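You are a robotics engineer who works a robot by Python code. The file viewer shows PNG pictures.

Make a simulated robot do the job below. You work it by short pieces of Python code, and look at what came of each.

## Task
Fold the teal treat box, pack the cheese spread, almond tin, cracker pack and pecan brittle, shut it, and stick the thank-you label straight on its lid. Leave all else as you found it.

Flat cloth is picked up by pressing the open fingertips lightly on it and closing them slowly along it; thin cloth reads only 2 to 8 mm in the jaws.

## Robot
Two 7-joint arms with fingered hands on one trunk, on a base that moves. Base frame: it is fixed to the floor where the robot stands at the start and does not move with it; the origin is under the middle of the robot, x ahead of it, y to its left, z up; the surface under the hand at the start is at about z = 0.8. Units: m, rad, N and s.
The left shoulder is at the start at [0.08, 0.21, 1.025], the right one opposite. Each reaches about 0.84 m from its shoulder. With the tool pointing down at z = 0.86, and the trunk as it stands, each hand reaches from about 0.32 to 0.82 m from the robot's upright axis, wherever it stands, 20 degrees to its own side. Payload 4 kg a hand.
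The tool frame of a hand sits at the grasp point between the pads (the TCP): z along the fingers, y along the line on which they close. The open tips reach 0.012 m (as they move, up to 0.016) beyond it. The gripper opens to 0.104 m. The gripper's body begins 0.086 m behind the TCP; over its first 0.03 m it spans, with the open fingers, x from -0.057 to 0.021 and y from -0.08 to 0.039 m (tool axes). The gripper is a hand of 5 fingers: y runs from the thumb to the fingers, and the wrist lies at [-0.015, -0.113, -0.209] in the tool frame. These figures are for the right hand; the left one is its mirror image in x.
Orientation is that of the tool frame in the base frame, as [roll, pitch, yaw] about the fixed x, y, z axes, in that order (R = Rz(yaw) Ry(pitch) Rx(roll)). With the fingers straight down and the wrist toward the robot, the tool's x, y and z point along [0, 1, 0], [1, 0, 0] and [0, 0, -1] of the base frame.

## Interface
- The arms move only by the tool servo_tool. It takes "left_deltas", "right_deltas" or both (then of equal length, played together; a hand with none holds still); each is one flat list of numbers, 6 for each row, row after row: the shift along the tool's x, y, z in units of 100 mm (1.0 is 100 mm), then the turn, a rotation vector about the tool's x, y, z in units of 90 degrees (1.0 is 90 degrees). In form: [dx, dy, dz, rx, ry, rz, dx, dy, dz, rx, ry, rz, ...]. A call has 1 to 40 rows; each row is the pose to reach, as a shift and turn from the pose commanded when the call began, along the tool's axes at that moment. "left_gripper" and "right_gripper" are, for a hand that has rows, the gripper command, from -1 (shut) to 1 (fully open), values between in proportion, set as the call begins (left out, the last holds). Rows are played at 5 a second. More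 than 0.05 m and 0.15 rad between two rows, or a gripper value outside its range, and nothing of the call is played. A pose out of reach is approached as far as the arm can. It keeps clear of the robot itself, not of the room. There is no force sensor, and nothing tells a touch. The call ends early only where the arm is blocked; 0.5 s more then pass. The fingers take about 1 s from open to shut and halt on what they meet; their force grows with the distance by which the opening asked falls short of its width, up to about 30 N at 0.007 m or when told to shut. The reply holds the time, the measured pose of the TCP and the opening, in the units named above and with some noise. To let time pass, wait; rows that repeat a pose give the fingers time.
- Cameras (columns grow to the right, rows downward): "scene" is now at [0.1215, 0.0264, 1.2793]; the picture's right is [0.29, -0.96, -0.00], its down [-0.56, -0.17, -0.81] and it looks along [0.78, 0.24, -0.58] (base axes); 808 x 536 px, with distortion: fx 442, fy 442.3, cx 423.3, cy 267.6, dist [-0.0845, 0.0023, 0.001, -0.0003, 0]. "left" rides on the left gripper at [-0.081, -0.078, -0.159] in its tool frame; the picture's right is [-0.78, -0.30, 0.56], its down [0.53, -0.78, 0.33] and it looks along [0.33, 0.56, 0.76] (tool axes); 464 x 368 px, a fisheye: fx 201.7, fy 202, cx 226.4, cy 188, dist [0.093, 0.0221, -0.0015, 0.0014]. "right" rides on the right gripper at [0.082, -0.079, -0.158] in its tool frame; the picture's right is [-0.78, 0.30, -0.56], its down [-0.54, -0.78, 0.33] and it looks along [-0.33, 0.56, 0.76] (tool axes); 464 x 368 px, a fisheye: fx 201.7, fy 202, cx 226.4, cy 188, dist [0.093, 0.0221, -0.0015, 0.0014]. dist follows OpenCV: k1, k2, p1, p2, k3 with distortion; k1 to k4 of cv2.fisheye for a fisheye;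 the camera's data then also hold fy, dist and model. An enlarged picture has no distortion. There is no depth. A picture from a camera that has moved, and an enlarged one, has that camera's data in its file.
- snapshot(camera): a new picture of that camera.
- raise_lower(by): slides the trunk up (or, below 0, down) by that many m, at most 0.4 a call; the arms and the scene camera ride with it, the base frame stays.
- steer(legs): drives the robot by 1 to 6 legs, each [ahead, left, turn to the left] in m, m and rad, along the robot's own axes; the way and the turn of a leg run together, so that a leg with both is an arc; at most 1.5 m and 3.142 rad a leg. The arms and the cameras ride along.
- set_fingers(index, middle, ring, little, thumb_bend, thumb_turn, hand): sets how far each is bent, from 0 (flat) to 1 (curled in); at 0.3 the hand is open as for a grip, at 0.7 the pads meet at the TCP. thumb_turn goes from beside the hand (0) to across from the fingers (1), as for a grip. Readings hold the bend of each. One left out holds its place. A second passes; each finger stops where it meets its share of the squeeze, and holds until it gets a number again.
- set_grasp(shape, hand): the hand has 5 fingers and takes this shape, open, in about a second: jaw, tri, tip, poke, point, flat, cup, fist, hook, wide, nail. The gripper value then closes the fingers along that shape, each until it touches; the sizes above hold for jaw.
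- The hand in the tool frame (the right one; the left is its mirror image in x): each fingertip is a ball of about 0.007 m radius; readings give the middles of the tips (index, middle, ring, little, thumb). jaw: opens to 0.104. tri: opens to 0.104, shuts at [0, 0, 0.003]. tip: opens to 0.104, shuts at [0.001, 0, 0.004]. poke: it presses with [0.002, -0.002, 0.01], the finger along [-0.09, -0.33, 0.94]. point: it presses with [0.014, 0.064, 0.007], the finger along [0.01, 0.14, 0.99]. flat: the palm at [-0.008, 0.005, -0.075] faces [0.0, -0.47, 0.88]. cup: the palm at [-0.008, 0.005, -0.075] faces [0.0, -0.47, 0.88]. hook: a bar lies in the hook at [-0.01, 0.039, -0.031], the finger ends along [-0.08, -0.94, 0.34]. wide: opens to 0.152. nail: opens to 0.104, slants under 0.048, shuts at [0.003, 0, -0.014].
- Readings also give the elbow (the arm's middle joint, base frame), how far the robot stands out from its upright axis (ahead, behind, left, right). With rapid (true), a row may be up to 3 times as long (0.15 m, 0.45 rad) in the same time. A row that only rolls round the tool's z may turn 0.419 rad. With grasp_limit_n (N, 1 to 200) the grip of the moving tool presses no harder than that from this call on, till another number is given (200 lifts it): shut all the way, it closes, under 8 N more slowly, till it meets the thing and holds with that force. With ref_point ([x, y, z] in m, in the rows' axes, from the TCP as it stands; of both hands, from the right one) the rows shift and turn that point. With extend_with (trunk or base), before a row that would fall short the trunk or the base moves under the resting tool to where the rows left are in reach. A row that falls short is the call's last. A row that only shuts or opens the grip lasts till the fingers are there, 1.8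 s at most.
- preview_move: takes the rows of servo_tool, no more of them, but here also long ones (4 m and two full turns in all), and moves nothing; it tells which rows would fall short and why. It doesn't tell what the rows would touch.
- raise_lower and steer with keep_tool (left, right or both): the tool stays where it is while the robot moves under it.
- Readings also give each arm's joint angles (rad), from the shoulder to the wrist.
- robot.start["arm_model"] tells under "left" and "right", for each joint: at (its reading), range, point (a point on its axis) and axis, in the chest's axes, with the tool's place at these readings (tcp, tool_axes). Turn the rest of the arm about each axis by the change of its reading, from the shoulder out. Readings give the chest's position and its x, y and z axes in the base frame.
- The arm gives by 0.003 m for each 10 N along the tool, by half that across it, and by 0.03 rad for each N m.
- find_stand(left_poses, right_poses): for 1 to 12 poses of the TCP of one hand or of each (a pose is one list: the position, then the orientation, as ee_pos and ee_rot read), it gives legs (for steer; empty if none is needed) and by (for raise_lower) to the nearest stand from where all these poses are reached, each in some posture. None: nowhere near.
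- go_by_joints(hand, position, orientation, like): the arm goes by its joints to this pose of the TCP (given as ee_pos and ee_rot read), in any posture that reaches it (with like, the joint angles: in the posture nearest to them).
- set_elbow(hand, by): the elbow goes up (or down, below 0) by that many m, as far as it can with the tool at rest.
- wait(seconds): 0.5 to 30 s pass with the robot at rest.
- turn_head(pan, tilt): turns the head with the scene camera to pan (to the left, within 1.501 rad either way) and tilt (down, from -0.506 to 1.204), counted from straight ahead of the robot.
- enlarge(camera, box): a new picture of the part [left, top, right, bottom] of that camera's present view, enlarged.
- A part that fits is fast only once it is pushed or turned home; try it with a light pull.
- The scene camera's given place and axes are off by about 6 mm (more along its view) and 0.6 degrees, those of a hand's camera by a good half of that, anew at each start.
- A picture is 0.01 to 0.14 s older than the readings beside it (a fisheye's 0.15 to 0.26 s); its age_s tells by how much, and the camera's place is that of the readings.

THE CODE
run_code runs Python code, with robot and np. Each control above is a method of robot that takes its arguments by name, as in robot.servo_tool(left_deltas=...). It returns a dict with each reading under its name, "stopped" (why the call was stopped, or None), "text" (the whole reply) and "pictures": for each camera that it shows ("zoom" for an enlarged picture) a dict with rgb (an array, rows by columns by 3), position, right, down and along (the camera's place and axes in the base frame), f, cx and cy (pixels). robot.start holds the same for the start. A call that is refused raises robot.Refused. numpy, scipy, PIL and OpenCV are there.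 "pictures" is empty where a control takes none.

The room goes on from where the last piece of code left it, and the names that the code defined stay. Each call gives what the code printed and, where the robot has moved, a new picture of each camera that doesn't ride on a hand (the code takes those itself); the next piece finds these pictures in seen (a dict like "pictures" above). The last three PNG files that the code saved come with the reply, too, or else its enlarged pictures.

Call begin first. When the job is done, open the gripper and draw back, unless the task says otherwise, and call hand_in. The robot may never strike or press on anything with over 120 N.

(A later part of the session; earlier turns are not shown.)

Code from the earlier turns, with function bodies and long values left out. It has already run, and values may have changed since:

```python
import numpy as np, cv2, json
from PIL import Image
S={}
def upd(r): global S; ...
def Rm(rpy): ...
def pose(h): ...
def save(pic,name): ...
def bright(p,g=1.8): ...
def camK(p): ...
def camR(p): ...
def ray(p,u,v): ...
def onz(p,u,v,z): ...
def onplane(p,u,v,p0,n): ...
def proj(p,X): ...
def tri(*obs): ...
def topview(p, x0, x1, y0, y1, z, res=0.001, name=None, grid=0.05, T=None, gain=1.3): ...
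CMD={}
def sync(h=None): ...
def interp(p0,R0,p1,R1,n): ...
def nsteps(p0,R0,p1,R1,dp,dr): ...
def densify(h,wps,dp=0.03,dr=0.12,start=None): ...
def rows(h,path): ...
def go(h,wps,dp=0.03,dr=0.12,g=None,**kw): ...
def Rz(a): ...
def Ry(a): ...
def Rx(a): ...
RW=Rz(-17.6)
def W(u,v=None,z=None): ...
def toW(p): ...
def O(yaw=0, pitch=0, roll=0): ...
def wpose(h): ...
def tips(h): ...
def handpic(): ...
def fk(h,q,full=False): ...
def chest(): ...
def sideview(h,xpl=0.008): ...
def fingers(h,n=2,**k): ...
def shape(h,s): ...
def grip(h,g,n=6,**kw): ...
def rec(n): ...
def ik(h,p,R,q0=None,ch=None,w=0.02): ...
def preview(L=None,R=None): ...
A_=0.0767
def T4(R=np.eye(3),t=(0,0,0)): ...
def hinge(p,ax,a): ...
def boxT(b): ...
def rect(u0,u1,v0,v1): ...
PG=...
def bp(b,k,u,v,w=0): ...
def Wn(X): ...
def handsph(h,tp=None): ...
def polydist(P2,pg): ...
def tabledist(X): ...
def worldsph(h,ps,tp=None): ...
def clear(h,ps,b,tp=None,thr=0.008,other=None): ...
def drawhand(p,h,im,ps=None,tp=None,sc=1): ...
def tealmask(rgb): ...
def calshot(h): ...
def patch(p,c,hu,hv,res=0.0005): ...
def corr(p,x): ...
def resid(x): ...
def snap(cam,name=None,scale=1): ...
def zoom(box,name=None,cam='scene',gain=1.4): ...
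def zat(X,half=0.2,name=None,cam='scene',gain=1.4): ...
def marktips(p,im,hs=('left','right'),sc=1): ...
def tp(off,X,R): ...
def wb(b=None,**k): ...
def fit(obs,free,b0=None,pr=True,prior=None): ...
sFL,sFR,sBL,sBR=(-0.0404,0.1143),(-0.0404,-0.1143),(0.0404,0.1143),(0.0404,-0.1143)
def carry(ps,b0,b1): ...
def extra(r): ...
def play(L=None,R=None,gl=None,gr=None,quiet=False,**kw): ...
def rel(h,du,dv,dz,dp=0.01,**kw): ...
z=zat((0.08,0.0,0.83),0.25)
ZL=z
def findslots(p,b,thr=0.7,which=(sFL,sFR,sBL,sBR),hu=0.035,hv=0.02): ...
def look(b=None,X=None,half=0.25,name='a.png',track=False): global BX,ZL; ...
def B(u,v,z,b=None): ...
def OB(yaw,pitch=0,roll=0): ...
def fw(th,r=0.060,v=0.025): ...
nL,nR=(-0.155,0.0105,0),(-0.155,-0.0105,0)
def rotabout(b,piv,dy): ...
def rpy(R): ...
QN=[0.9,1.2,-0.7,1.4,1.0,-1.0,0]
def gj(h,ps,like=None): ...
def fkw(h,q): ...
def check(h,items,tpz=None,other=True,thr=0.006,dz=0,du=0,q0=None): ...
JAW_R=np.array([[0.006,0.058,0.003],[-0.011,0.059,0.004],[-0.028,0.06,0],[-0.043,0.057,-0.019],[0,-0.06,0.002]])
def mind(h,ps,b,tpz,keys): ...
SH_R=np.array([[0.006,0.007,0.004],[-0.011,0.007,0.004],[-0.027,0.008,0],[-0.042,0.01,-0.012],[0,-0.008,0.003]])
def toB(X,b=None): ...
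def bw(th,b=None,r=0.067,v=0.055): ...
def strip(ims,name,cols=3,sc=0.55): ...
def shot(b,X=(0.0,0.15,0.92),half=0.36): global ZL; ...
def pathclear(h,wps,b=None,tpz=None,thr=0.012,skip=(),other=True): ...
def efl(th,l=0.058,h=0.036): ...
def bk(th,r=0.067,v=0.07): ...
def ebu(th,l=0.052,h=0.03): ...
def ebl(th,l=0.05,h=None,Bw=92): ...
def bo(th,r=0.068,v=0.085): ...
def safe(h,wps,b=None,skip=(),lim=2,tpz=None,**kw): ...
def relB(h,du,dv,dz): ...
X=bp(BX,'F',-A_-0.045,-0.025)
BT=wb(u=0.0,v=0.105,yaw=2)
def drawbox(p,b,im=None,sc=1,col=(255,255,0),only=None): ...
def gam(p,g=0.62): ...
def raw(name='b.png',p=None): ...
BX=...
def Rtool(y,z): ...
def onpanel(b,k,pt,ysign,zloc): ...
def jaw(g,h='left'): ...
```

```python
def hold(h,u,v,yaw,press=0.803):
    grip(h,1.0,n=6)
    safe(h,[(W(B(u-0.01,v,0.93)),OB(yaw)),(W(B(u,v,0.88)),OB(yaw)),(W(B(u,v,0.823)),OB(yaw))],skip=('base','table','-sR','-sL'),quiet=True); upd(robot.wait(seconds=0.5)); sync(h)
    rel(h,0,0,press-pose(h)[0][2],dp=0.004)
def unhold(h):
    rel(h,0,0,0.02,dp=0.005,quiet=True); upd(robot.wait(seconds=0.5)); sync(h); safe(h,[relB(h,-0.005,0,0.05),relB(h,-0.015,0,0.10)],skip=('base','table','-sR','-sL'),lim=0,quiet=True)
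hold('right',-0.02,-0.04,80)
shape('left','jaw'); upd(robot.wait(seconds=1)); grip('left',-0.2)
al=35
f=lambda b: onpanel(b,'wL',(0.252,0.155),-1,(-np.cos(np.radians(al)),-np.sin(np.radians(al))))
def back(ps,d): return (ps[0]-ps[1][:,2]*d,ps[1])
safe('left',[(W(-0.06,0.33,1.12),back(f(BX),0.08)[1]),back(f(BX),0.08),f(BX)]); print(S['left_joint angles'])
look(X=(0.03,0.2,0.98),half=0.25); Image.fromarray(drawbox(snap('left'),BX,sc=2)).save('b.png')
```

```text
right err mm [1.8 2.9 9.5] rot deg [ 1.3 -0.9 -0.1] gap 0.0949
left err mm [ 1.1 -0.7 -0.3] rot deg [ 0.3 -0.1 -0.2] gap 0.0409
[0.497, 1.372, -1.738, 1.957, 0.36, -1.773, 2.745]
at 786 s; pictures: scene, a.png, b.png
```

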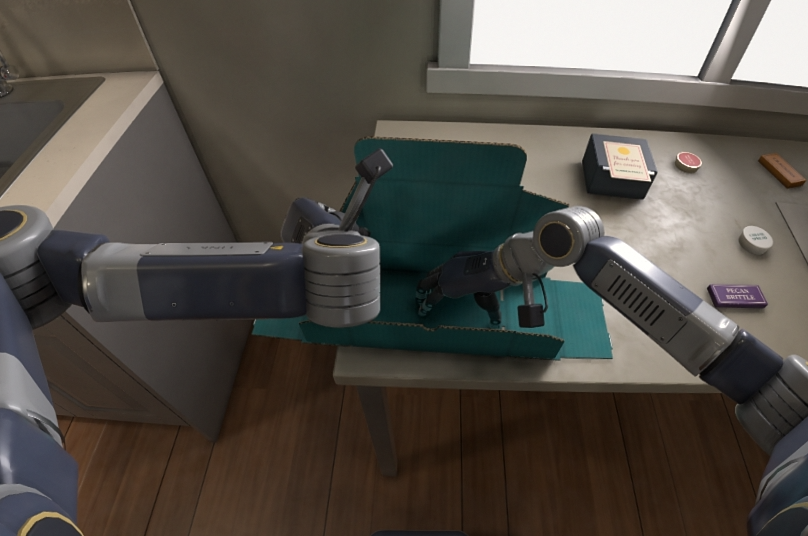

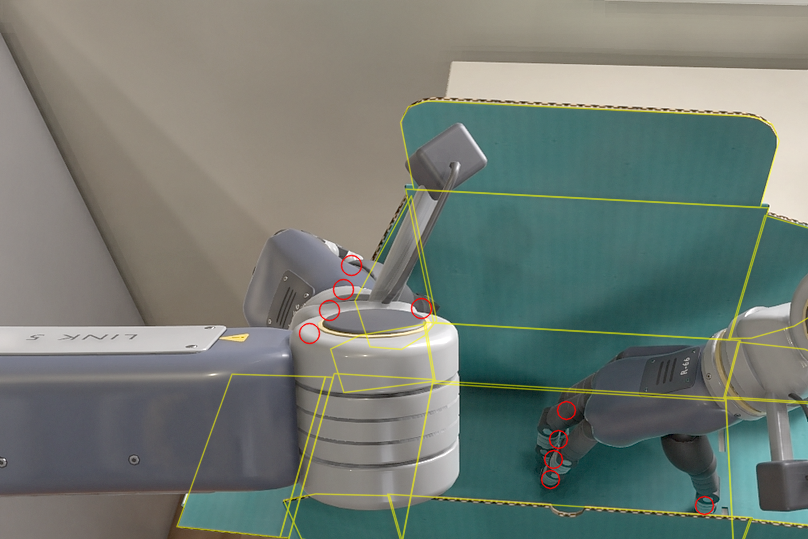

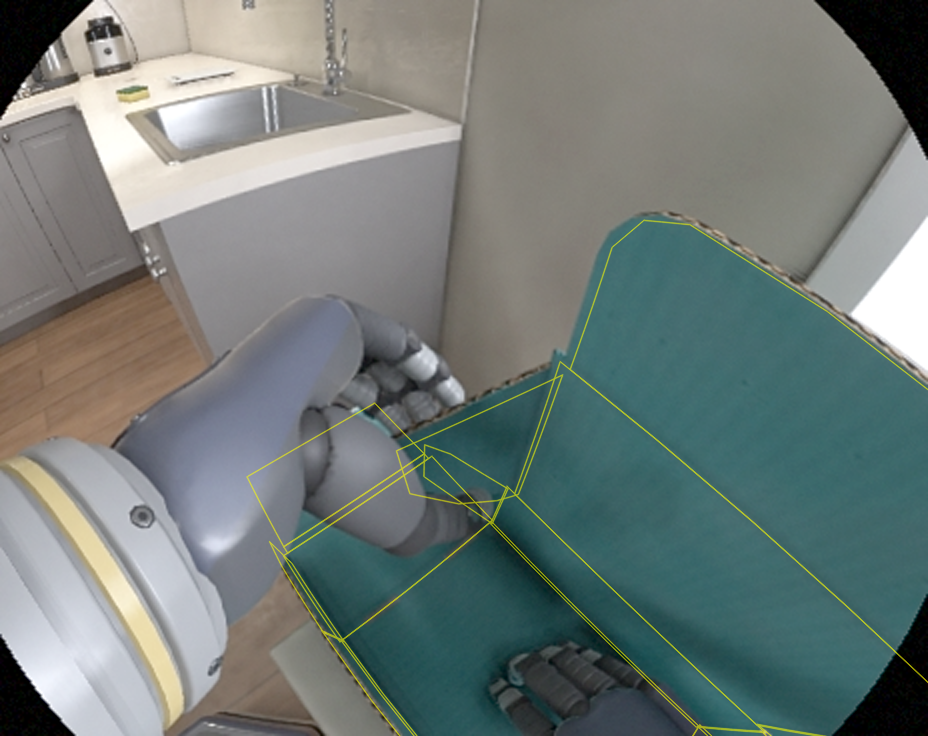

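```python
grip('left',-1,n=7,grasp_limit_n=12)
BT=wb(wL=-6,B=86,lid=0)
def mix(b0,b1,s): return {k:b0[k]+(b1[k]-b0[k])*s for k in b0}
go('left',[f(mix(BX,BT,s)) for s in np.linspace(0,1,25)[1:]],dp=0.01); upd(robot.wait(seconds=1))
ims=[shot(BT,(0.03,0.15,0.95),0.3)]
grip('left',-0.3,n=7); BX=wb(BT,wL=0)
safe('left',[back(CMD['left'],0.08),(W(-0.05,0.42,1.05),O(-50,0))],lim=-3)
look(X=(0.0,0.11,0.9),half=0.36); strip(ims,'b.png',1,1)
```

```text
left err mm [-1.3 -0.3 -1.4] rot deg [ 0.  -0.5 -0.3] gap 0.0001
clear {'t-wL': (10, 0)}
left err mm [-1.8  0.3  1. ] rot deg [-0.2 -0.4  0. ] gap 0.0351
at 807 s; pictures: scene, a.png, b.png
```

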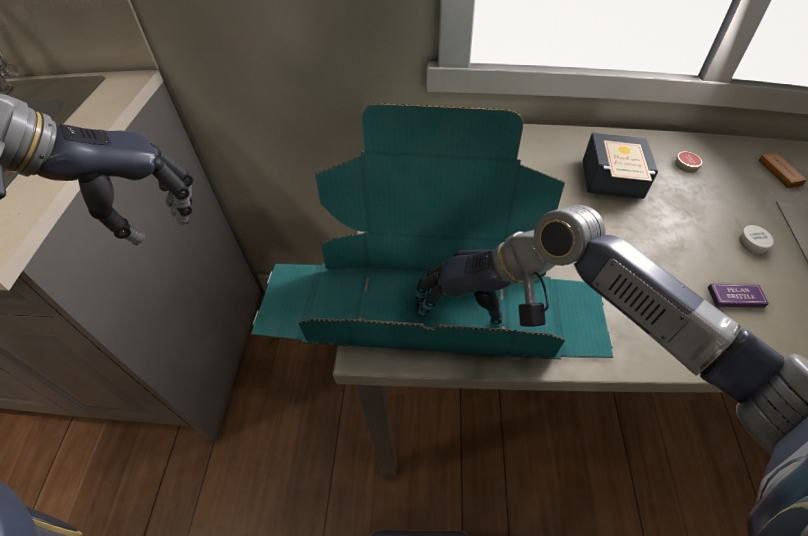

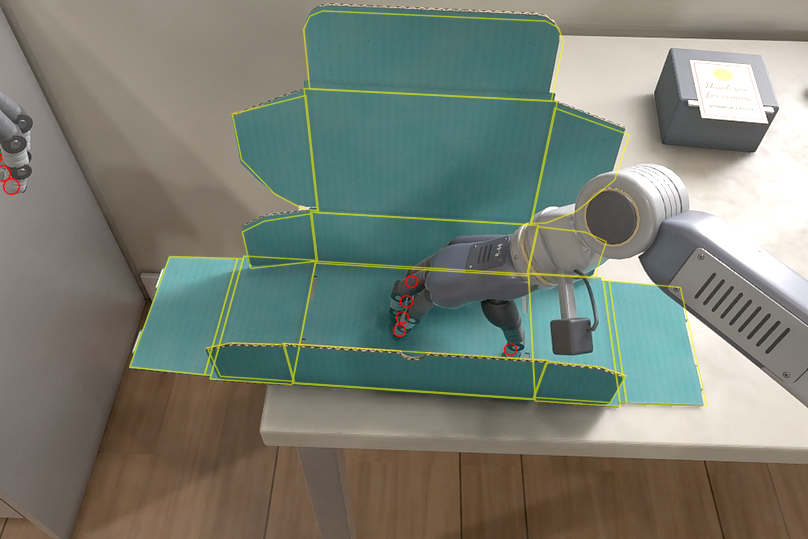

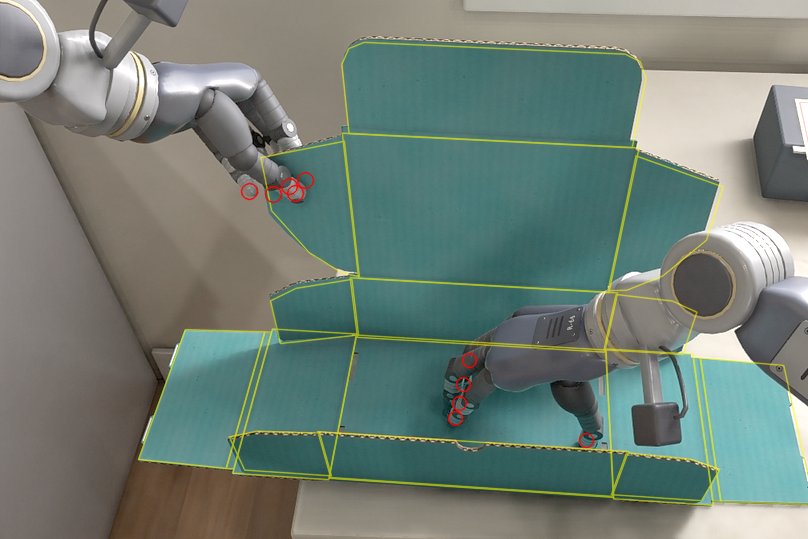

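```python
BX=fit([(ZL,'lid',(0.304,0.11,0),(303,81)),(ZL,'lid',(0.304,-0.11,0),(555,94)),(ZL,'wR',(0.273,-0.179,0),(625,129)),(ZL,'wL',(0.273,0.179,0),(233,113)),(ZL,'B',(0.155,0.1175,0),(311,207)),(ZL,'eBL',(0.137,0.19,0),(242,226))],['B','lid','wL','eBL'],BX)
def earp(k,b,ys,al,l=0.052,h=0.045):
    su=1 if k[1]=='B' else -1; sv=1 if k[2]=='L' else -1
    return onpanel(b,k,(su*(A_+h),sv*(0.1165+l)),ys,(-su*np.cos(np.radians(al)),-sv*np.sin(np.radians(al))))
print('stage1')
for al in (40,55):
    check('left',[(e,earp('eBL',wb(eBL=e),-1,al),wb(eBL=e)) for e in (13,50,85)],jaw(-0.4),q0=QN)
print('stage2')
for al in (25,40):
    check('left',[(e,earp('eBL',wb(eBL=e),1,al),wb(eBL=e)) for e in (45,60,90,120)],jaw(-0.4),q0=QN)
print('front')
for al in (0,20):
    check('left',[(e,earp('eFL',wb(eFL=e),1,al,l=0.045),wb(eFL=e,eBL=90)) for e in (0,45,90,120)],jaw(-0.4),q0=QN)
```

```text
{'B': 81.9809, 'lid': 2.71, 'wL': 7.0129, 'eBL': 12.1216} res [ 3.  1.  1.  0.  2. -1. -0. -0.  0.  0.  1.  0.]
stage1
13 ik 0.000 [ 0.7  0.6 -0.9  1.4  0.8 -1.1  0.6] elb [-0.31  0.45  0.93] {}
50 ik 0.000 [ 0.5  0.4 -0.9  1.7 -0.1 -1.3  1.5] elb [-0.34  0.39  0.89] {}
85 ik 0.000 [ 0.1  0.6 -0.9  1.5 -0.4 -1.9  2.3] elb [-0.26  0.35  0.92] {}
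13 ik 0.000 [ 0.8  0.5 -0.8  1.4  1.1 -1.   0.4] elb [-0.33  0.44  0.91] {}
50 ik 0.000 [ 0.6  0.1 -0.9  1.8 -0.1 -1.   1.4] elb [-0.41  0.36  0.88] {}
85 ik 0.000 [ 0.1  0.4 -1.   1.6 -0.6 -1.7  2.4] elb [-0.31  0.36  0.9 ] {'palm-F': 1, 'palm-eFL': 2}
stage2
45 ik 0.000 [ 0.3  1.1 -0.9  0.6  1.5 -1.8 -2.3] elb [-0.17  0.42  1.04] {'palm-wL': -3}
60 ik 0.000 [ 0.4  1.  -0.9  0.9  1.5 -1.7 -2. ] elb [-0.21  0.45  1.  ] {}
90 ik 0.000 [ 0.6  0.9 -1.1  1.4  1.2 -1.3 -1.3] elb [-0.25  0.47  0.97] {}
120 ik 0.000 [ 0.6  0.9 -1.2  1.5  0.8 -1.2 -0.4] elb [-0.24  0.46  0.98] {'l-B': -4, 'r-B': 2, 'l-lid': -3, 'r-lid': 1}
45 ik 0.000 [ 0.5  1.  -0.8  0.8  1.6 -1.7 -2.4] elb [-0.21  0.45  1.  ] {}
60 ik 0.000 [ 0.6  0.8 -0.9  1.1  1.5 -1.5 -2.1] elb [-0.25  0.46  0.97] {}
90 ik 0.000 [ 0.8  0.7 -1.2  1.6  1.1 -1.1 -1.4] elb [-0.3   0.48  0.95] {}
120 ik 0.000 [ 0.6  0.8 -1.3  1.7  0.4 -1.1 -0.4] elb [-0.26  0.46  0.96] {'l-B': 5, 'l-lid': 4, 'i-other.r': 28}
front
0 ik 0.000 [ 1.2  0.4 -1.6  2.1  0.1 -1.4  0.5] elb [-0.39  0.45  0.9 ] {}
45 ik 0.000 [ 1.   0.8 -1.5  1.8  1.  -1.2 -0.2] elb [-0.33  0.52  0.97] {}
90 ik 0.000 [ 0.7  0.9 -1.2  1.4  1.4 -1.4 -1.1] elb [-0.25  0.49  0.99] {}
120 ik 0.000 [ 0.4  1.  -1.1  1.2  1.5 -1.7 -1.5] elb [-0.21  0.45  1.01] {'i-F': 2, 'l-other.m': 27}
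0 ik 0.000 [ 1.2  0.1 -1.1  2.   0.4 -1.4  0. ] elb [-0.44  0.34  0.88] {}
45 ik 0.000 [ 0.9  0.7 -1.1  1.6  1.2 -1.4 -0.4] elb [-0.32  0.49  0.94] {'m-eBL': 4}
90 ik 0.000 [ 0.4  1.  -1.   1.   1.5 -1.7 -1.1] elb [-0.21  0.45  1.  ] {}
120 ik 0.000 [ 0.2  1.1 -1.   0.8  1.5 -1.9 -1.5] elb [-0.17  0.39  1.03] {'wrist-lid': -3, 'wrist-flap': 1, 'wrist-wL': -14, 'l-other.m': 17}
at 807 s; pictures: none, as the robot has not moved
```

```python
grip('left',-0.3,n=4)
e1=lambda b: earp('eBL',b,-1,45,l=0.052,h=0.047)
safe('left',[back(e1(BX),0.12),back(e1(BX),0.05),e1(BX)]); upd(robot.wait(seconds=0.5))
ims=[shot(BX,B(0.03,0.12,0.86),0.2)]
grip('left',-1,n=7,grasp_limit_n=12)
BT=wb(eBL=86,B=86)
path=[e1(mix(BX,BT,s)) for s in np.linspace(0,1,25)[1:]]; print(preview(L=path)[:60])
go('left',path,dp=0.01); upd(robot.wait(seconds=1)); ims.append(shot(BT,B(0.03,0.12,0.86),0.2))
BT2=wb(BT,eBL=58); go('left',[e1(mix(BT,BT2,s)) for s in np.linspace(0,1,10)[1:]],dp=0.01)
grip('left',-0.3,n=7); BX=BT2
safe('left',[back(CMD['left'],0.09),(W(-0.05,0.42,1.02),O(-50,0))],lim=-1)
ims.append(shot(BX,B(0.03,0.12,0.86),0.2)); strip(ims,'a.png',2,0.8); look(X=(0.0,0.11,0.9),half=0.36,name='b.png')
```

```text
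left err mm [-1.4  0.  -0.7] rot deg [ 0.  -0.  -0.1] gap 0.0351
every row is in reach
left fingertips at the last pose, as n
left err mm [-1.   1.5  0.1] rot deg [-0.  -0.4 -0.1] gap 0.0001
left err mm [-1.5  2.9 -0.8] rot deg [-0.1 -0.3 -0. ] gap 0.0001
left err mm [0.2 0.4 0.5] rot deg [-0.1 -0.2 -0.3] gap 0.0343
at 841 s; pictures: scene, a.png, b.png
```

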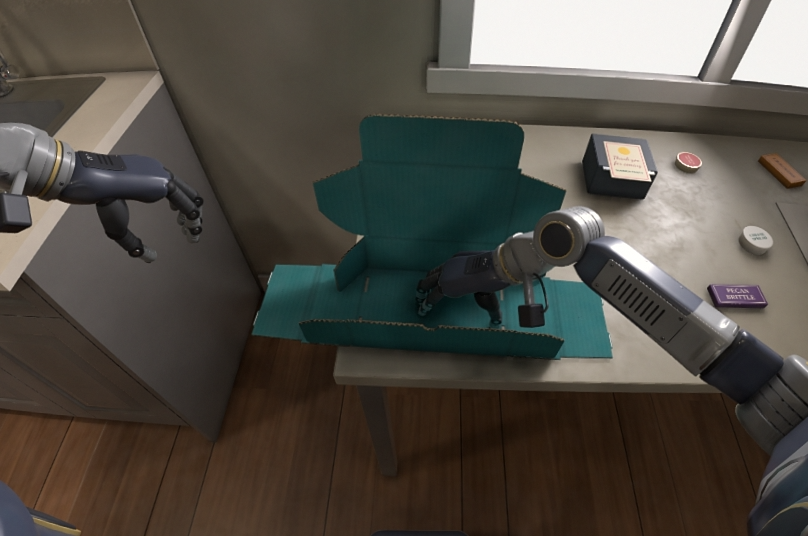

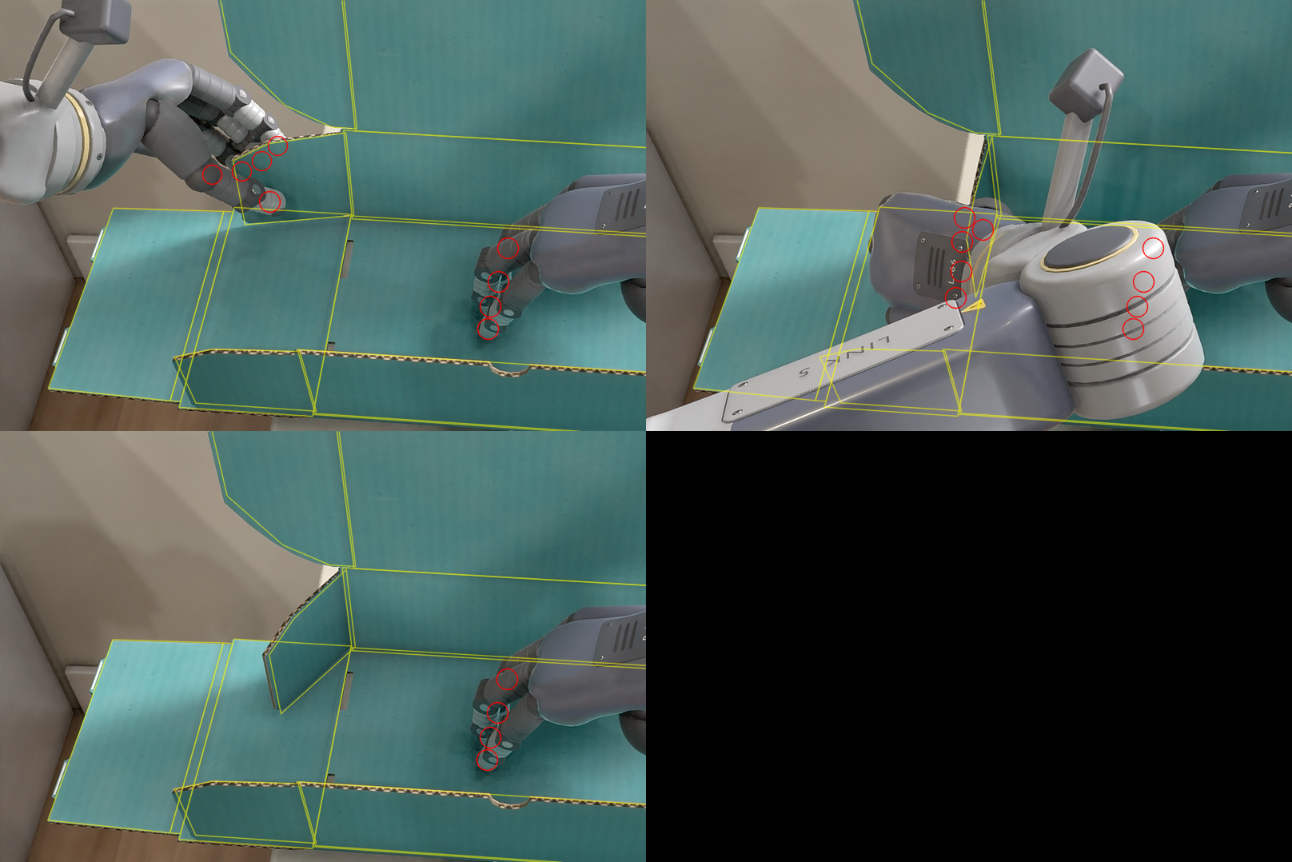

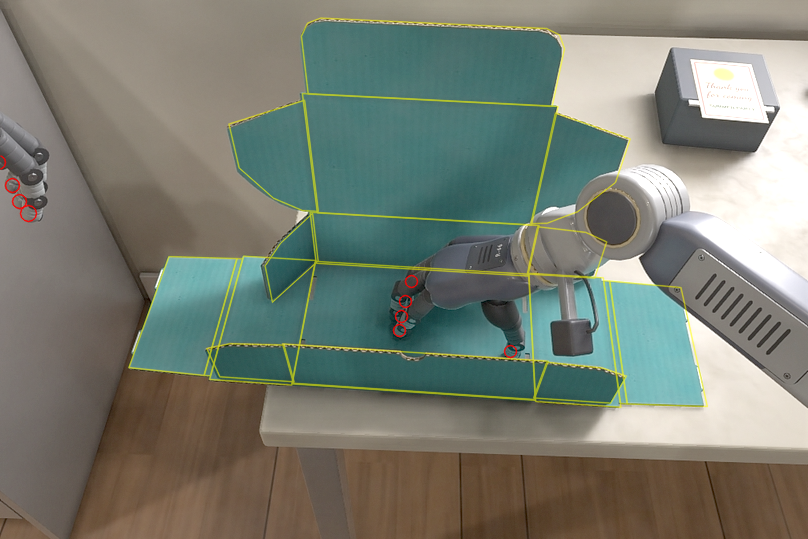

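```python
e2=lambda b: earp('eBL',b,1,40,l=0.054,h=0.045)
safe('left',[(W(-0.02,0.33,1.0),O(-90,0,-20)),back(e2(BX),0.09),back(e2(BX),0.04),e2(BX)]); upd(robot.wait(seconds=0.5))
ims=[shot(BX,B(0.03,0.12,0.86),0.2)]
grip('left',-1,n=7,grasp_limit_n=12)
BT=wb(eBL=117,B=86.5)
path=[e2(mix(BX,BT,s)) for s in np.linspace(0,1,22)[1:]]; print(preview(L=path)[:60])
go('left',path,dp=0.01); upd(robot.wait(seconds=1)); ims.append(shot(BT,B(0.03,0.12,0.86),0.2))
BT2=wb(BT,eBL=91); go('left',[e2(mix(BT,BT2,s)) for s in np.linspace(0,1,10)[1:]],dp=0.01)
grip('left',-0.4,n=7); BX=BT2
safe('left',[back(CMD['left'],0.08),(W(-0.10,0.36,1.0),O(-50,0))],lim=-1)
ims.append(shot(BX,B(0.03,0.12,0.86),0.2)); strip(ims,'a.png',2,0.8); look(X=(0.0,0.11,0.9),half=0.36,name='b.png')
```

```text
left err mm [-0.7  1.6  0.4] rot deg [-0. -0. -0.] gap 0.0343
every row is in reach
left fingertips at the last pose, as n
left err mm [-0.9  2.5 -1.4] rot deg [ 0.1 -0.1  0.2] gap 0.0
left err mm [-1.7  0.7 -2.4] rot deg [ 0.  -0.3 -0. ] gap 0.0
left err mm [ 0.8  2.6 -0.5] rot deg [ 0.1 -0.3 -0.1] gap 0.0297
at 873 s; pictures: scene, a.png, b.png
```

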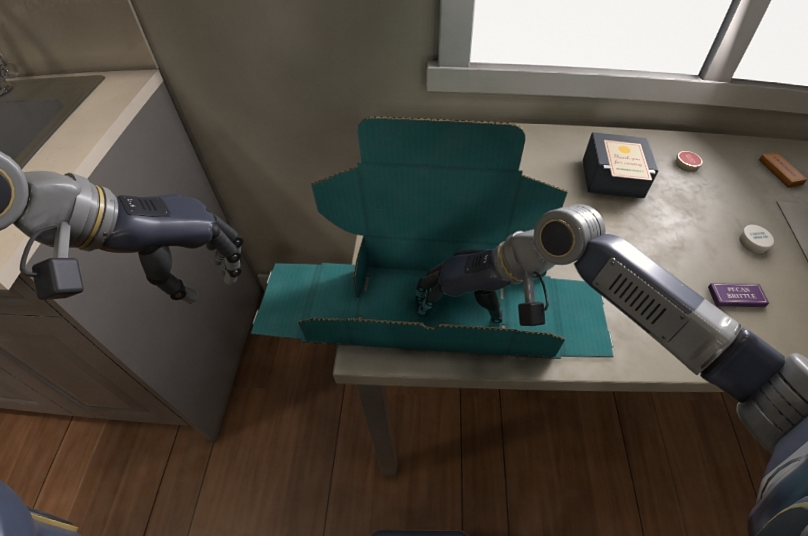

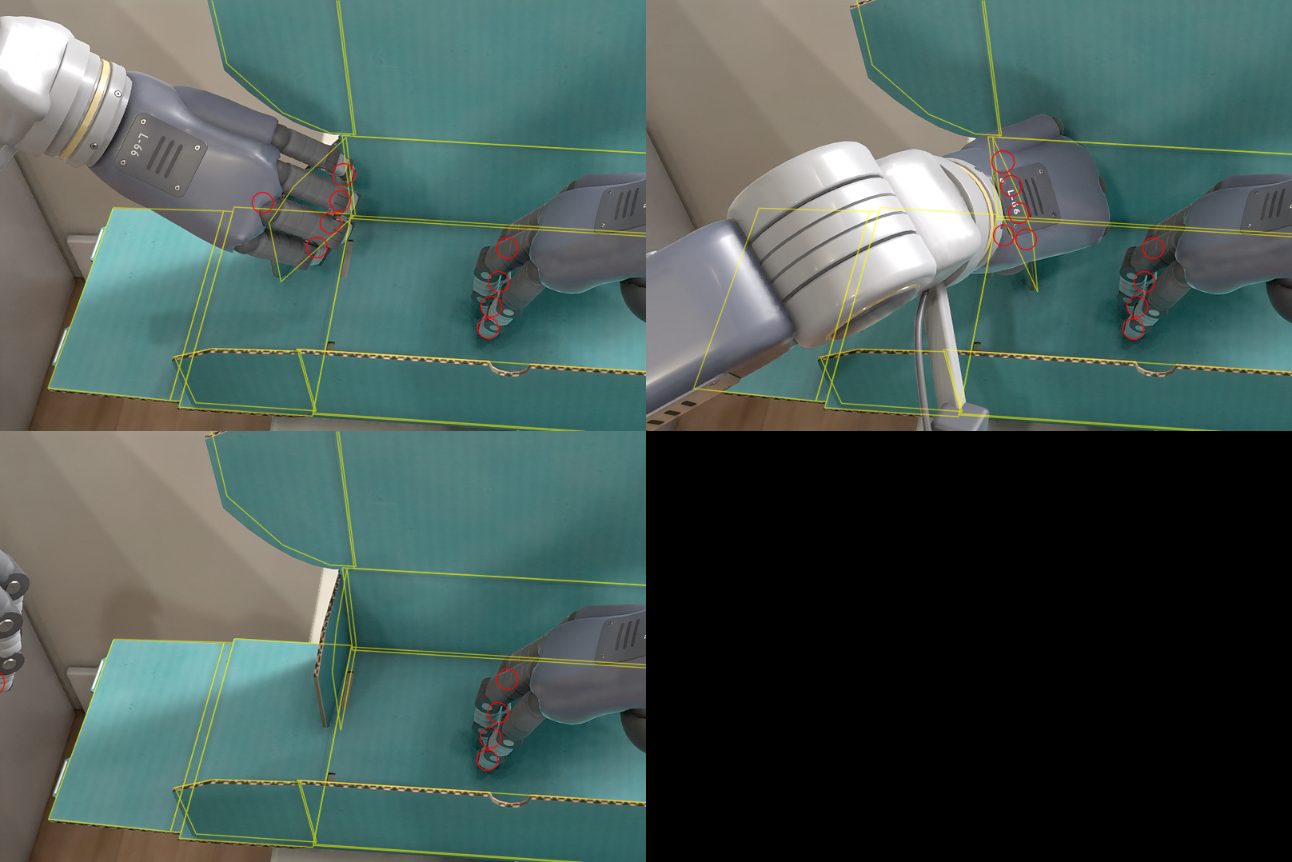

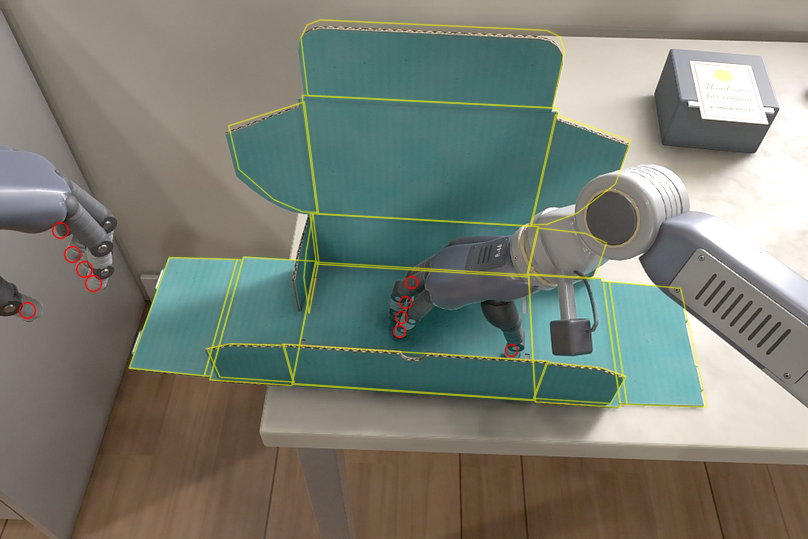

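```python
BX=fit([(ZL,'lid',(0.304,0.11,0),(301,102)),(ZL,'wR',(0.273,-0.179,0),(629,143)),(ZL,'wL',(0.273,0.179,0),(228,132)),(ZL,'eBL',(0.08,0.19,0),(300,311)),(ZL,'eBL',(0.137,0.19,0),(292,281))],['B','eBL'],BX)
shape('left','tip'); upd(robot.wait(seconds=1.5)); grip('left',-1,n=7); TIPSH=np.array(S['left_fingertips']); print(TIPSH); grip('left',-0.35,n=7); TIPOP=np.array(S['left_fingertips']); print(TIPOP)
def e3(b,al=8,l=0.052,h=0.05):
    e=b['eFL']; return earp('eFL',b,1,al,l,h)[0],earp('eFL',wb(b,eFL=min(e,100)+0.5*max(0,e-100)),1,al,l,h)[1]
check('left',[(e,e3(wb(eFL=e)),wb(eFL=e)) for e in (0,30,50,60,70,80,90,110,124)],TIPSH,thr=0.008)
```

```text
{'B': 88.9337, 'eBL': 83.977} res [-1. -1.  2.  2. -2. -1. -1.  3.  1. -1.]
[[-0.002   0.0047  0.0041]
 [ 0.0095 -0.0038 -0.0557]
 [ 0.025  -0.0064 -0.0616]
 [ 0.0367 -0.0063 -0.0681]
 [ 0.0022 -0.0048  0.0034]]
[[ 0.0002  0.0244  0.0034]
 [ 0.0095 -0.003  -0.0471]
 [ 0.0246 -0.0067 -0.0564]
 [ 0.0356 -0.0088 -0.0617]
 [ 0.0004 -0.025   0.0026]]
0 ik 0.000 [ 1.2  0.8 -1.8  2.1  0.4 -1.2  0.9] elb [-0.37  0.55  0.98] {'t-eFL': -5, 'i-eFL': -4}
30 ik 0.000 [ 1.1  0.9 -1.6  1.8  1.  -1.   0.1] elb [-0.34  0.56  1.  ] {'t-eFL': -5, 'i-eFL': -4}
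50 ik 0.000 [ 1.   0.9 -1.4  1.7  1.3 -1.2 -0.4] elb [-0.31  0.54  0.99] {'t-eFL': -5, 'i-eFL': -4}
60 ik 0.000 [ 0.9  0.9 -1.3  1.5  1.3 -1.3 -0.6] elb [-0.29  0.52  0.98] {'t-eFL': -5, 'i-eFL': -4}
70 ik 0.000 [ 0.8  0.9 -1.2  1.4  1.4 -1.4 -0.8] elb [-0.27  0.5   0.98] {'t-eFL': -5, 'i-eFL': -4}
80 ik 0.000 [ 0.6  0.9 -1.1  1.3  1.4 -1.5 -0.9] elb [-0.25  0.48  0.99] {'t-eFL': -5, 'i-eFL': -4}
90 ik 0.000 [ 0.6  0.9 -1.1  1.2  1.4 -1.6 -1.1] elb [-0.23  0.47  0.99] {'t-eFL': -5, 'i-eFL': -4}
110 ik 0.000 [ 0.4  1.  -1.   1.1  1.5 -1.7 -1.3] elb [-0.2   0.44  1.  ] {'t-eFL': -5, 'i-eFL': -4}
124 ik 0.000 [ 0.3  1.  -1.   1.1  1.5 -1.7 -1.4] elb [-0.2   0.43  1.01] {'t-eFL': -4, 'i-eFL': -3, 'wrist-wL': 8}
at 887 s; pictures: scene
```

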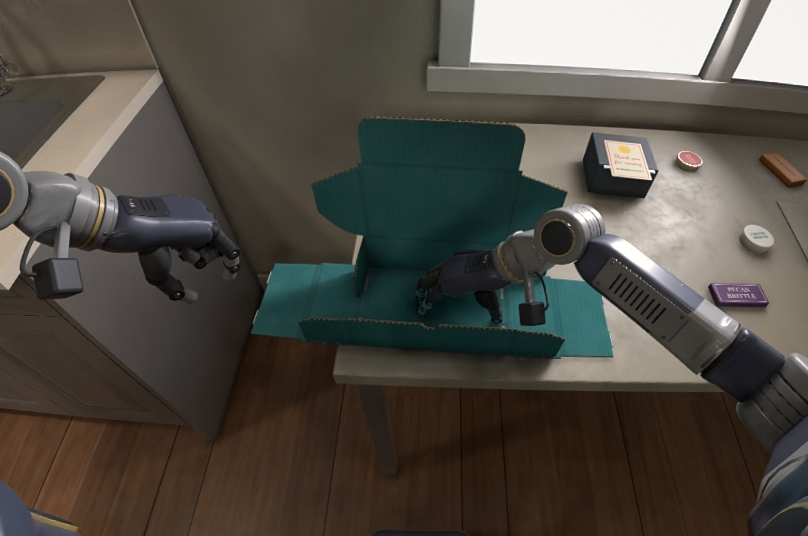

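```python
f=lambda b:e3(b,al=3)
safe('left',[back(f(BX),0.09),f(BX)]); upd(robot.wait(seconds=0.5))
ims=[shot(BX,B(-0.03,0.12,0.86),0.2)]
grip('left',-1,n=7,grasp_limit_n=12)
BT=wb(eFL=123,F=87.5)
path=[f(mix(BX,BT,s)) for s in np.linspace(0,1,40)[1:]]; print(preview(L=path)[:60])
go('left',path,dp=0.01); upd(robot.wait(seconds=1)); ims.append(shot(BT,B(-0.03,0.12,0.86),0.2))
BT2=wb(BT,eFL=92); go('left',[f(mix(BT,BT2,s)) for s in np.linspace(0,1,12)[1:]],dp=0.01)
grip('left',-0.4,n=7); BX=BT2
safe('left',[back(CMD['left'],0.07),(W(-0.10,0.38,1.0),O(-60,0))],lim=-1)
ims.append(shot(BX,B(-0.0,0.12,0.86),0.2)); strip(ims,'a.png',2,0.8); look(X=(0.0,0.11,0.9),half=0.36,name='b.png'); raw('c.png',zat(B(0,0.12,0.85),0.13))
```

```text
left err mm [0.4 0.6 0.8] rot deg [ 0.1 -0.2  0.1] gap 0.0341
every row is in reach
left fingertips at the last pose, as n
left err mm [-0.7  2.9 -0.9] rot deg [ 0.  -0.3 -0.1] gap 0.0001
left err mm [ 0.3  0.8 -0.6] rot deg [-0.  -0.  -0.2] gap 0.0001
left err mm [-0.5  2.1  0.1] rot deg [-0.1 -0.3  0. ] gap 0.031
at 924 s; pictures: scene, a.png, b.png, c.png
```

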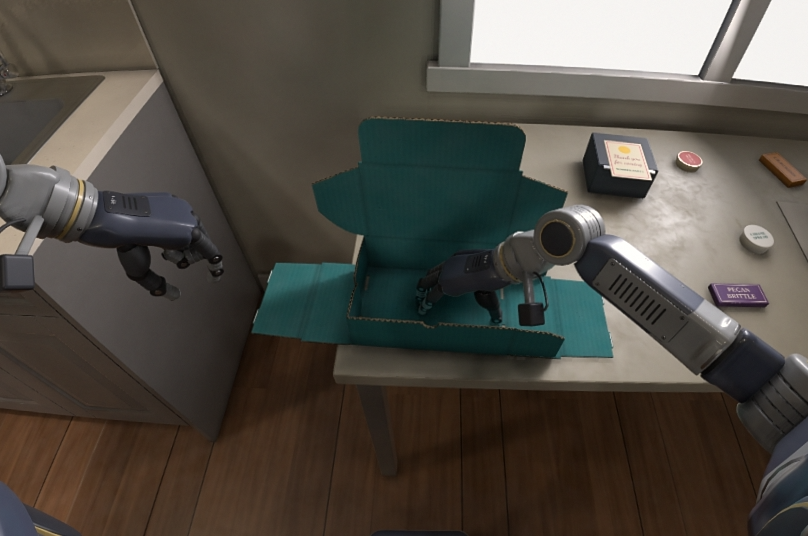

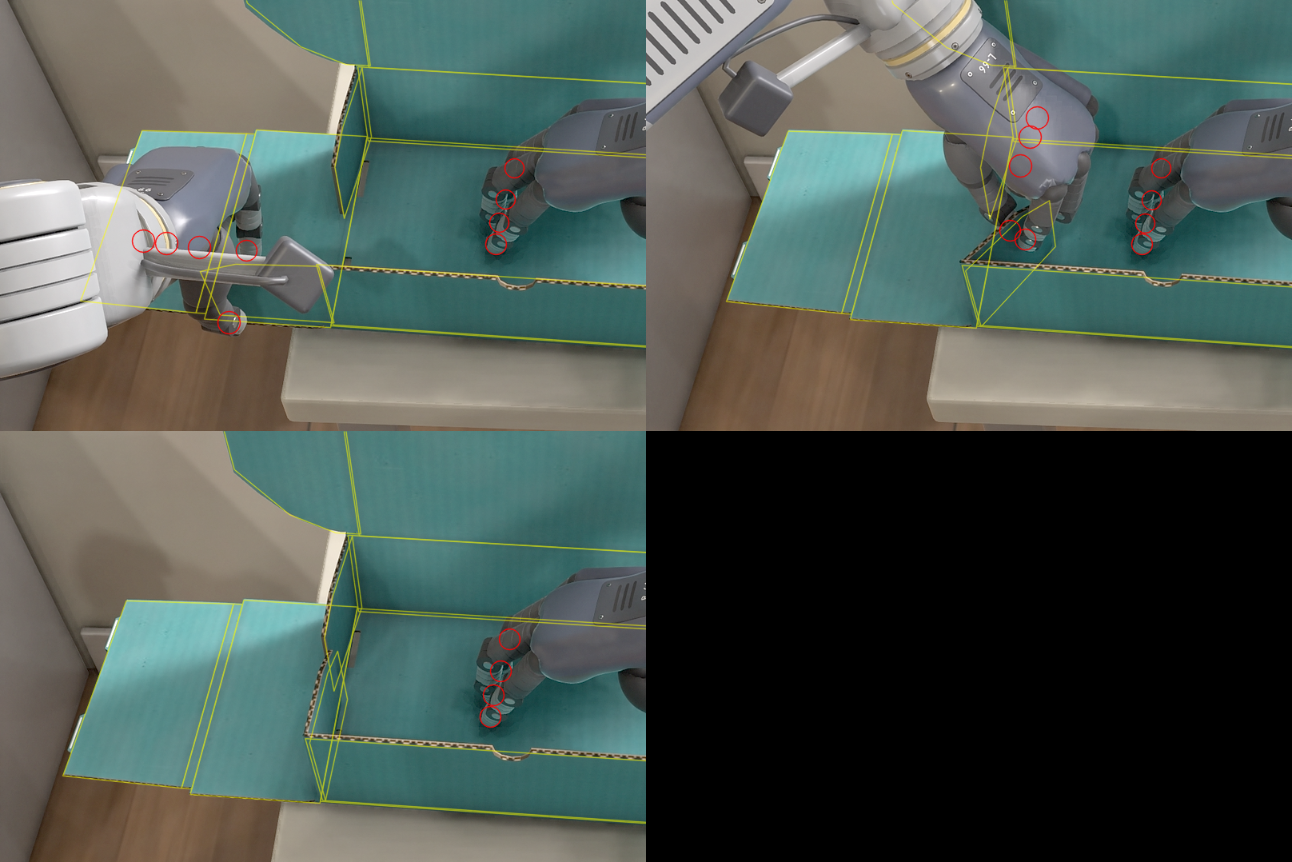

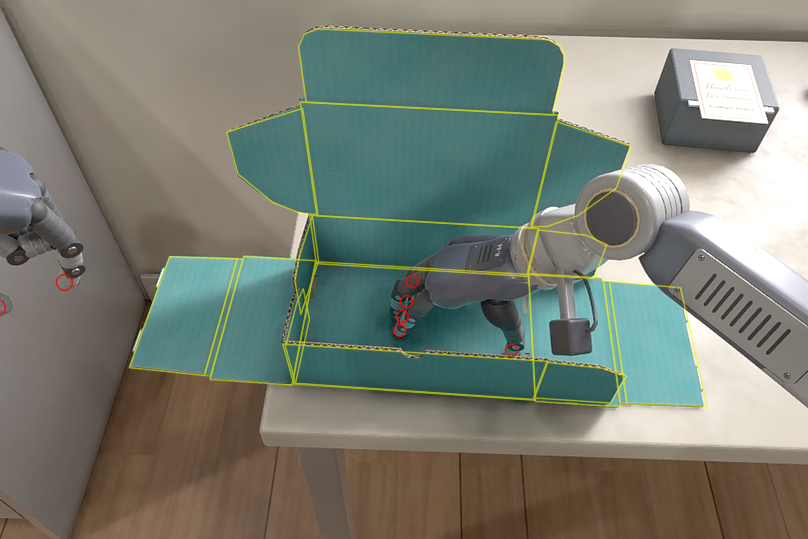

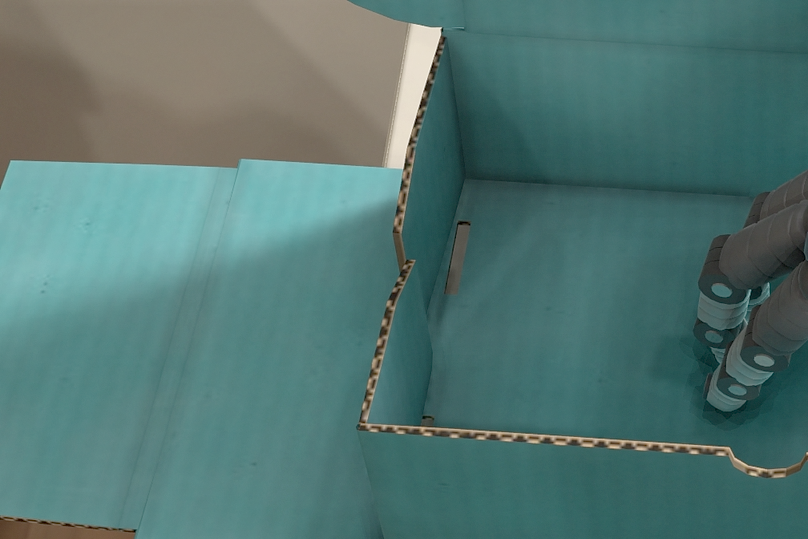

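```python
BX.update(eFL=86.5,eBL=83.5)
CAMT={'left':np.array([-0.081,-0.078,-0.159]),'right':np.array([0.082,-0.079,-0.158])}
def campose(h,X,R): return (W(X)-R@CAMT[h],R)
shape('left','jaw'); upd(robot.wait(seconds=1))
ps=campose('left',B(0.065,0.40,1.05),OB(-75,0)); print(toW(ps[0]))
safe('left',[ps]); upd(robot.wait(seconds=0.8))
z=zat(B(0.06,0.13,0.92),0.2,cam='left'); Image.fromarray(drawbox(z,BX,sc=2)).save('a.png'); Image.fromarray(cv2.resize(gam(z),None,fx=2,fy=2,interpolation=cv2.INTER_CUBIC)).save('b.png'); ZH=z
```

```text
[0.188  0.4302 0.891 ]
Traceback (most recent call last):
  File "code81", line 7, in <module>
    safe('left',[ps]); upd(robot.wait(seconds=0.8))
    ~~~~^^^^^^^^^^^^^
  File "code69", line 8, in safe
    if not t.startswith('every'): raise RuntimeError(t)
                                  ^^^^^^^^^^^^^^^^^^^^^
RuntimeError: left hand would fall short: row 10, 11 (row 10: joint 4 at its end (1 is at the shoulder); short by 0.013 m and 0.017 rad; no clear posture reaches the last pose from here; it does with the base 0.1 m ahead and 0.0 to the left; it does with the tool turned by [0.332, -0.401, 0.0] rad about the base axes; with extend_with the robot looks for a place from which the rows are in reach)
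left fingertips at the last pose, as now bent (base frame): [[1.168, 0.486, 0.888], [1.185, 0.483, 0.887], [1.201, 0.48, 0.891], [1.217, 0.484, 0.908], [1.188, 0.602, 0.889]]
at 930 s; pictures: scene
```

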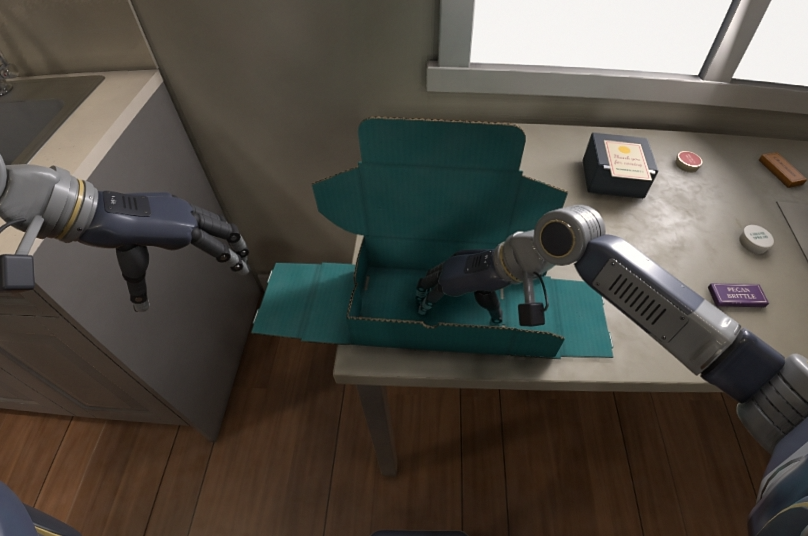

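```python
ps=campose('left',B(0.055,0.30,1.08),OB(-55,5)); print(toW(ps[0]))
safe('left',[(W(0.02,0.43,0.98),OB(-55,5)),ps]); upd(robot.wait(seconds=0.8))
z=zat(B(0.05,0.15,0.92),0.17,cam='left'); Image.fromarray(drawbox(z,BX,sc=2)).save('a.png'); Image.fromarray(cv2.resize(gam(z),None,fx=2,fy=2,interpolation=cv2.INTER_CUBIC)).save('b.png'); ZH=z
```

```text
[0.1792 0.3792 0.9148]
left err mm [-0.4 -1.2  1.3] rot deg [ 0.1 -0.1  0.1] gap 0.0969
at 940 s; pictures: scene, a.png, b.png
```

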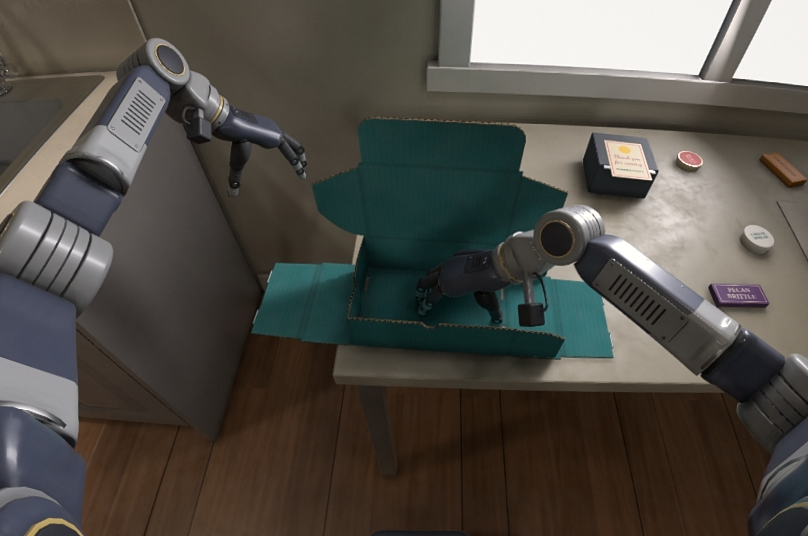

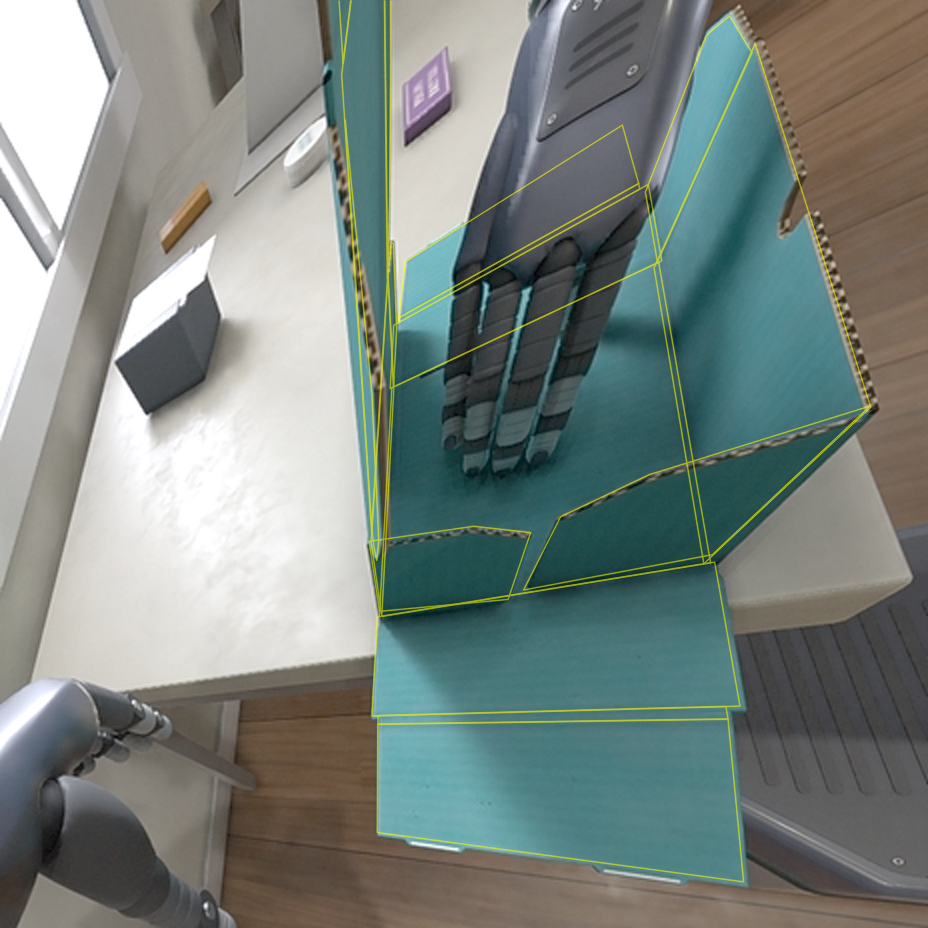

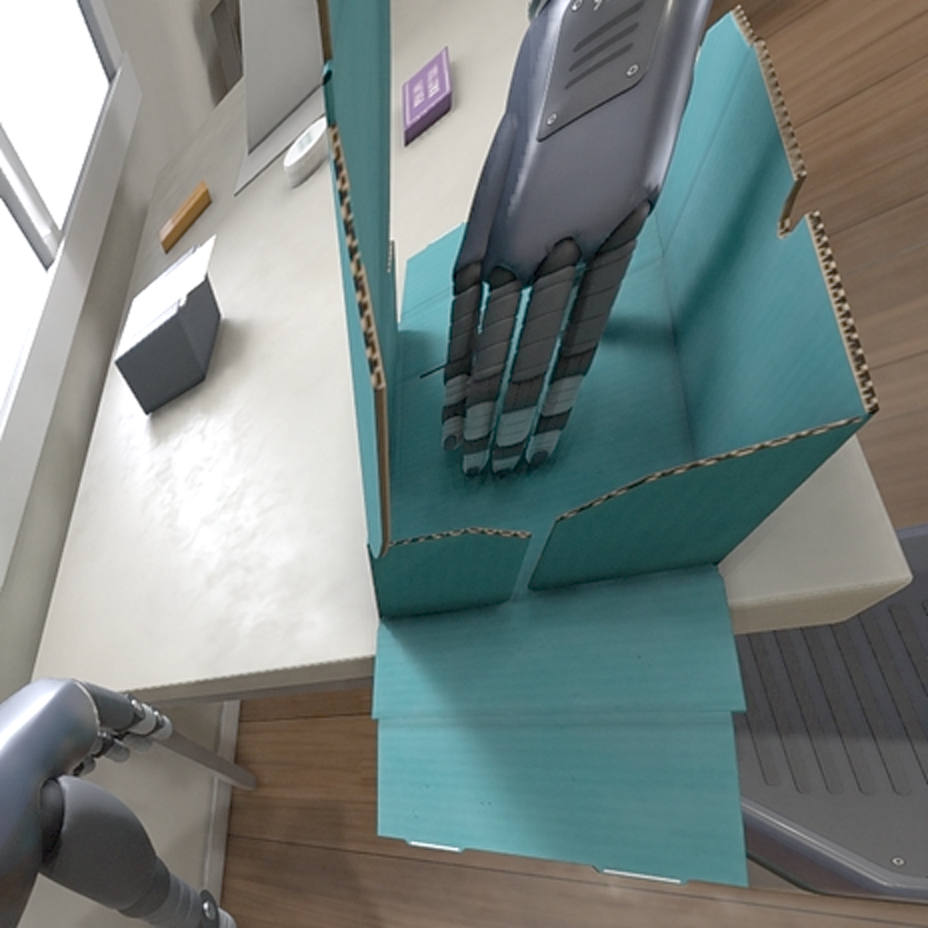

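```python
al=35
fw_=lambda b: onpanel(b,'wL',(0.252,0.155),-1,(-np.cos(np.radians(al)),-np.sin(np.radians(al))))
grip('left',-0.3)
safe('left',[(W(0.03,0.42,1.02),OB(-50,5)),back(fw_(BX),0.08),fw_(BX)]); upd(robot.wait(seconds=0.5))
grip('left',-1,n=7,grasp_limit_n=25)
BT=wb(wL=0,B=87,lid=0)
go('left',[(fw_(mix(BX,BT,s))[0],fw_(mix(BX,wb(BT,wL=-25),s))[1]) for s in np.linspace(0,1,12)[1:]],dp=0.01); upd(robot.wait(seconds=2))
grip('left',-0.3,n=7); BX=BT
safe('left',[back(CMD['left'],0.08),(W(0.06,0.43,1.0),OB(-55,5)),ps],lim=-3); upd(robot.wait(seconds=0.8))
z=zat(B(0.05,0.15,0.92),0.17,cam='left'); Image.fromarray(drawbox(z,BX,sc=2)).save('b.png'); ZH=z
look(X=(0.0,0.11,0.9),half=0.36)
```

```text
left err mm [-1.5  1.6 -1.2] rot deg [ 0.2  0.1 -0.1] gap 0.0369
left err mm [ 0.2 -0.8 -1. ] rot deg [ 0.1 -0.2 -0.5] gap 0.0
clear {'t-wL': (9, 1)}
left err mm [-4.  -0.3  0.3] rot deg [-0.   0.2 -0.1] gap 0.0353
at 974 s; pictures: scene, b.png, a.png
```

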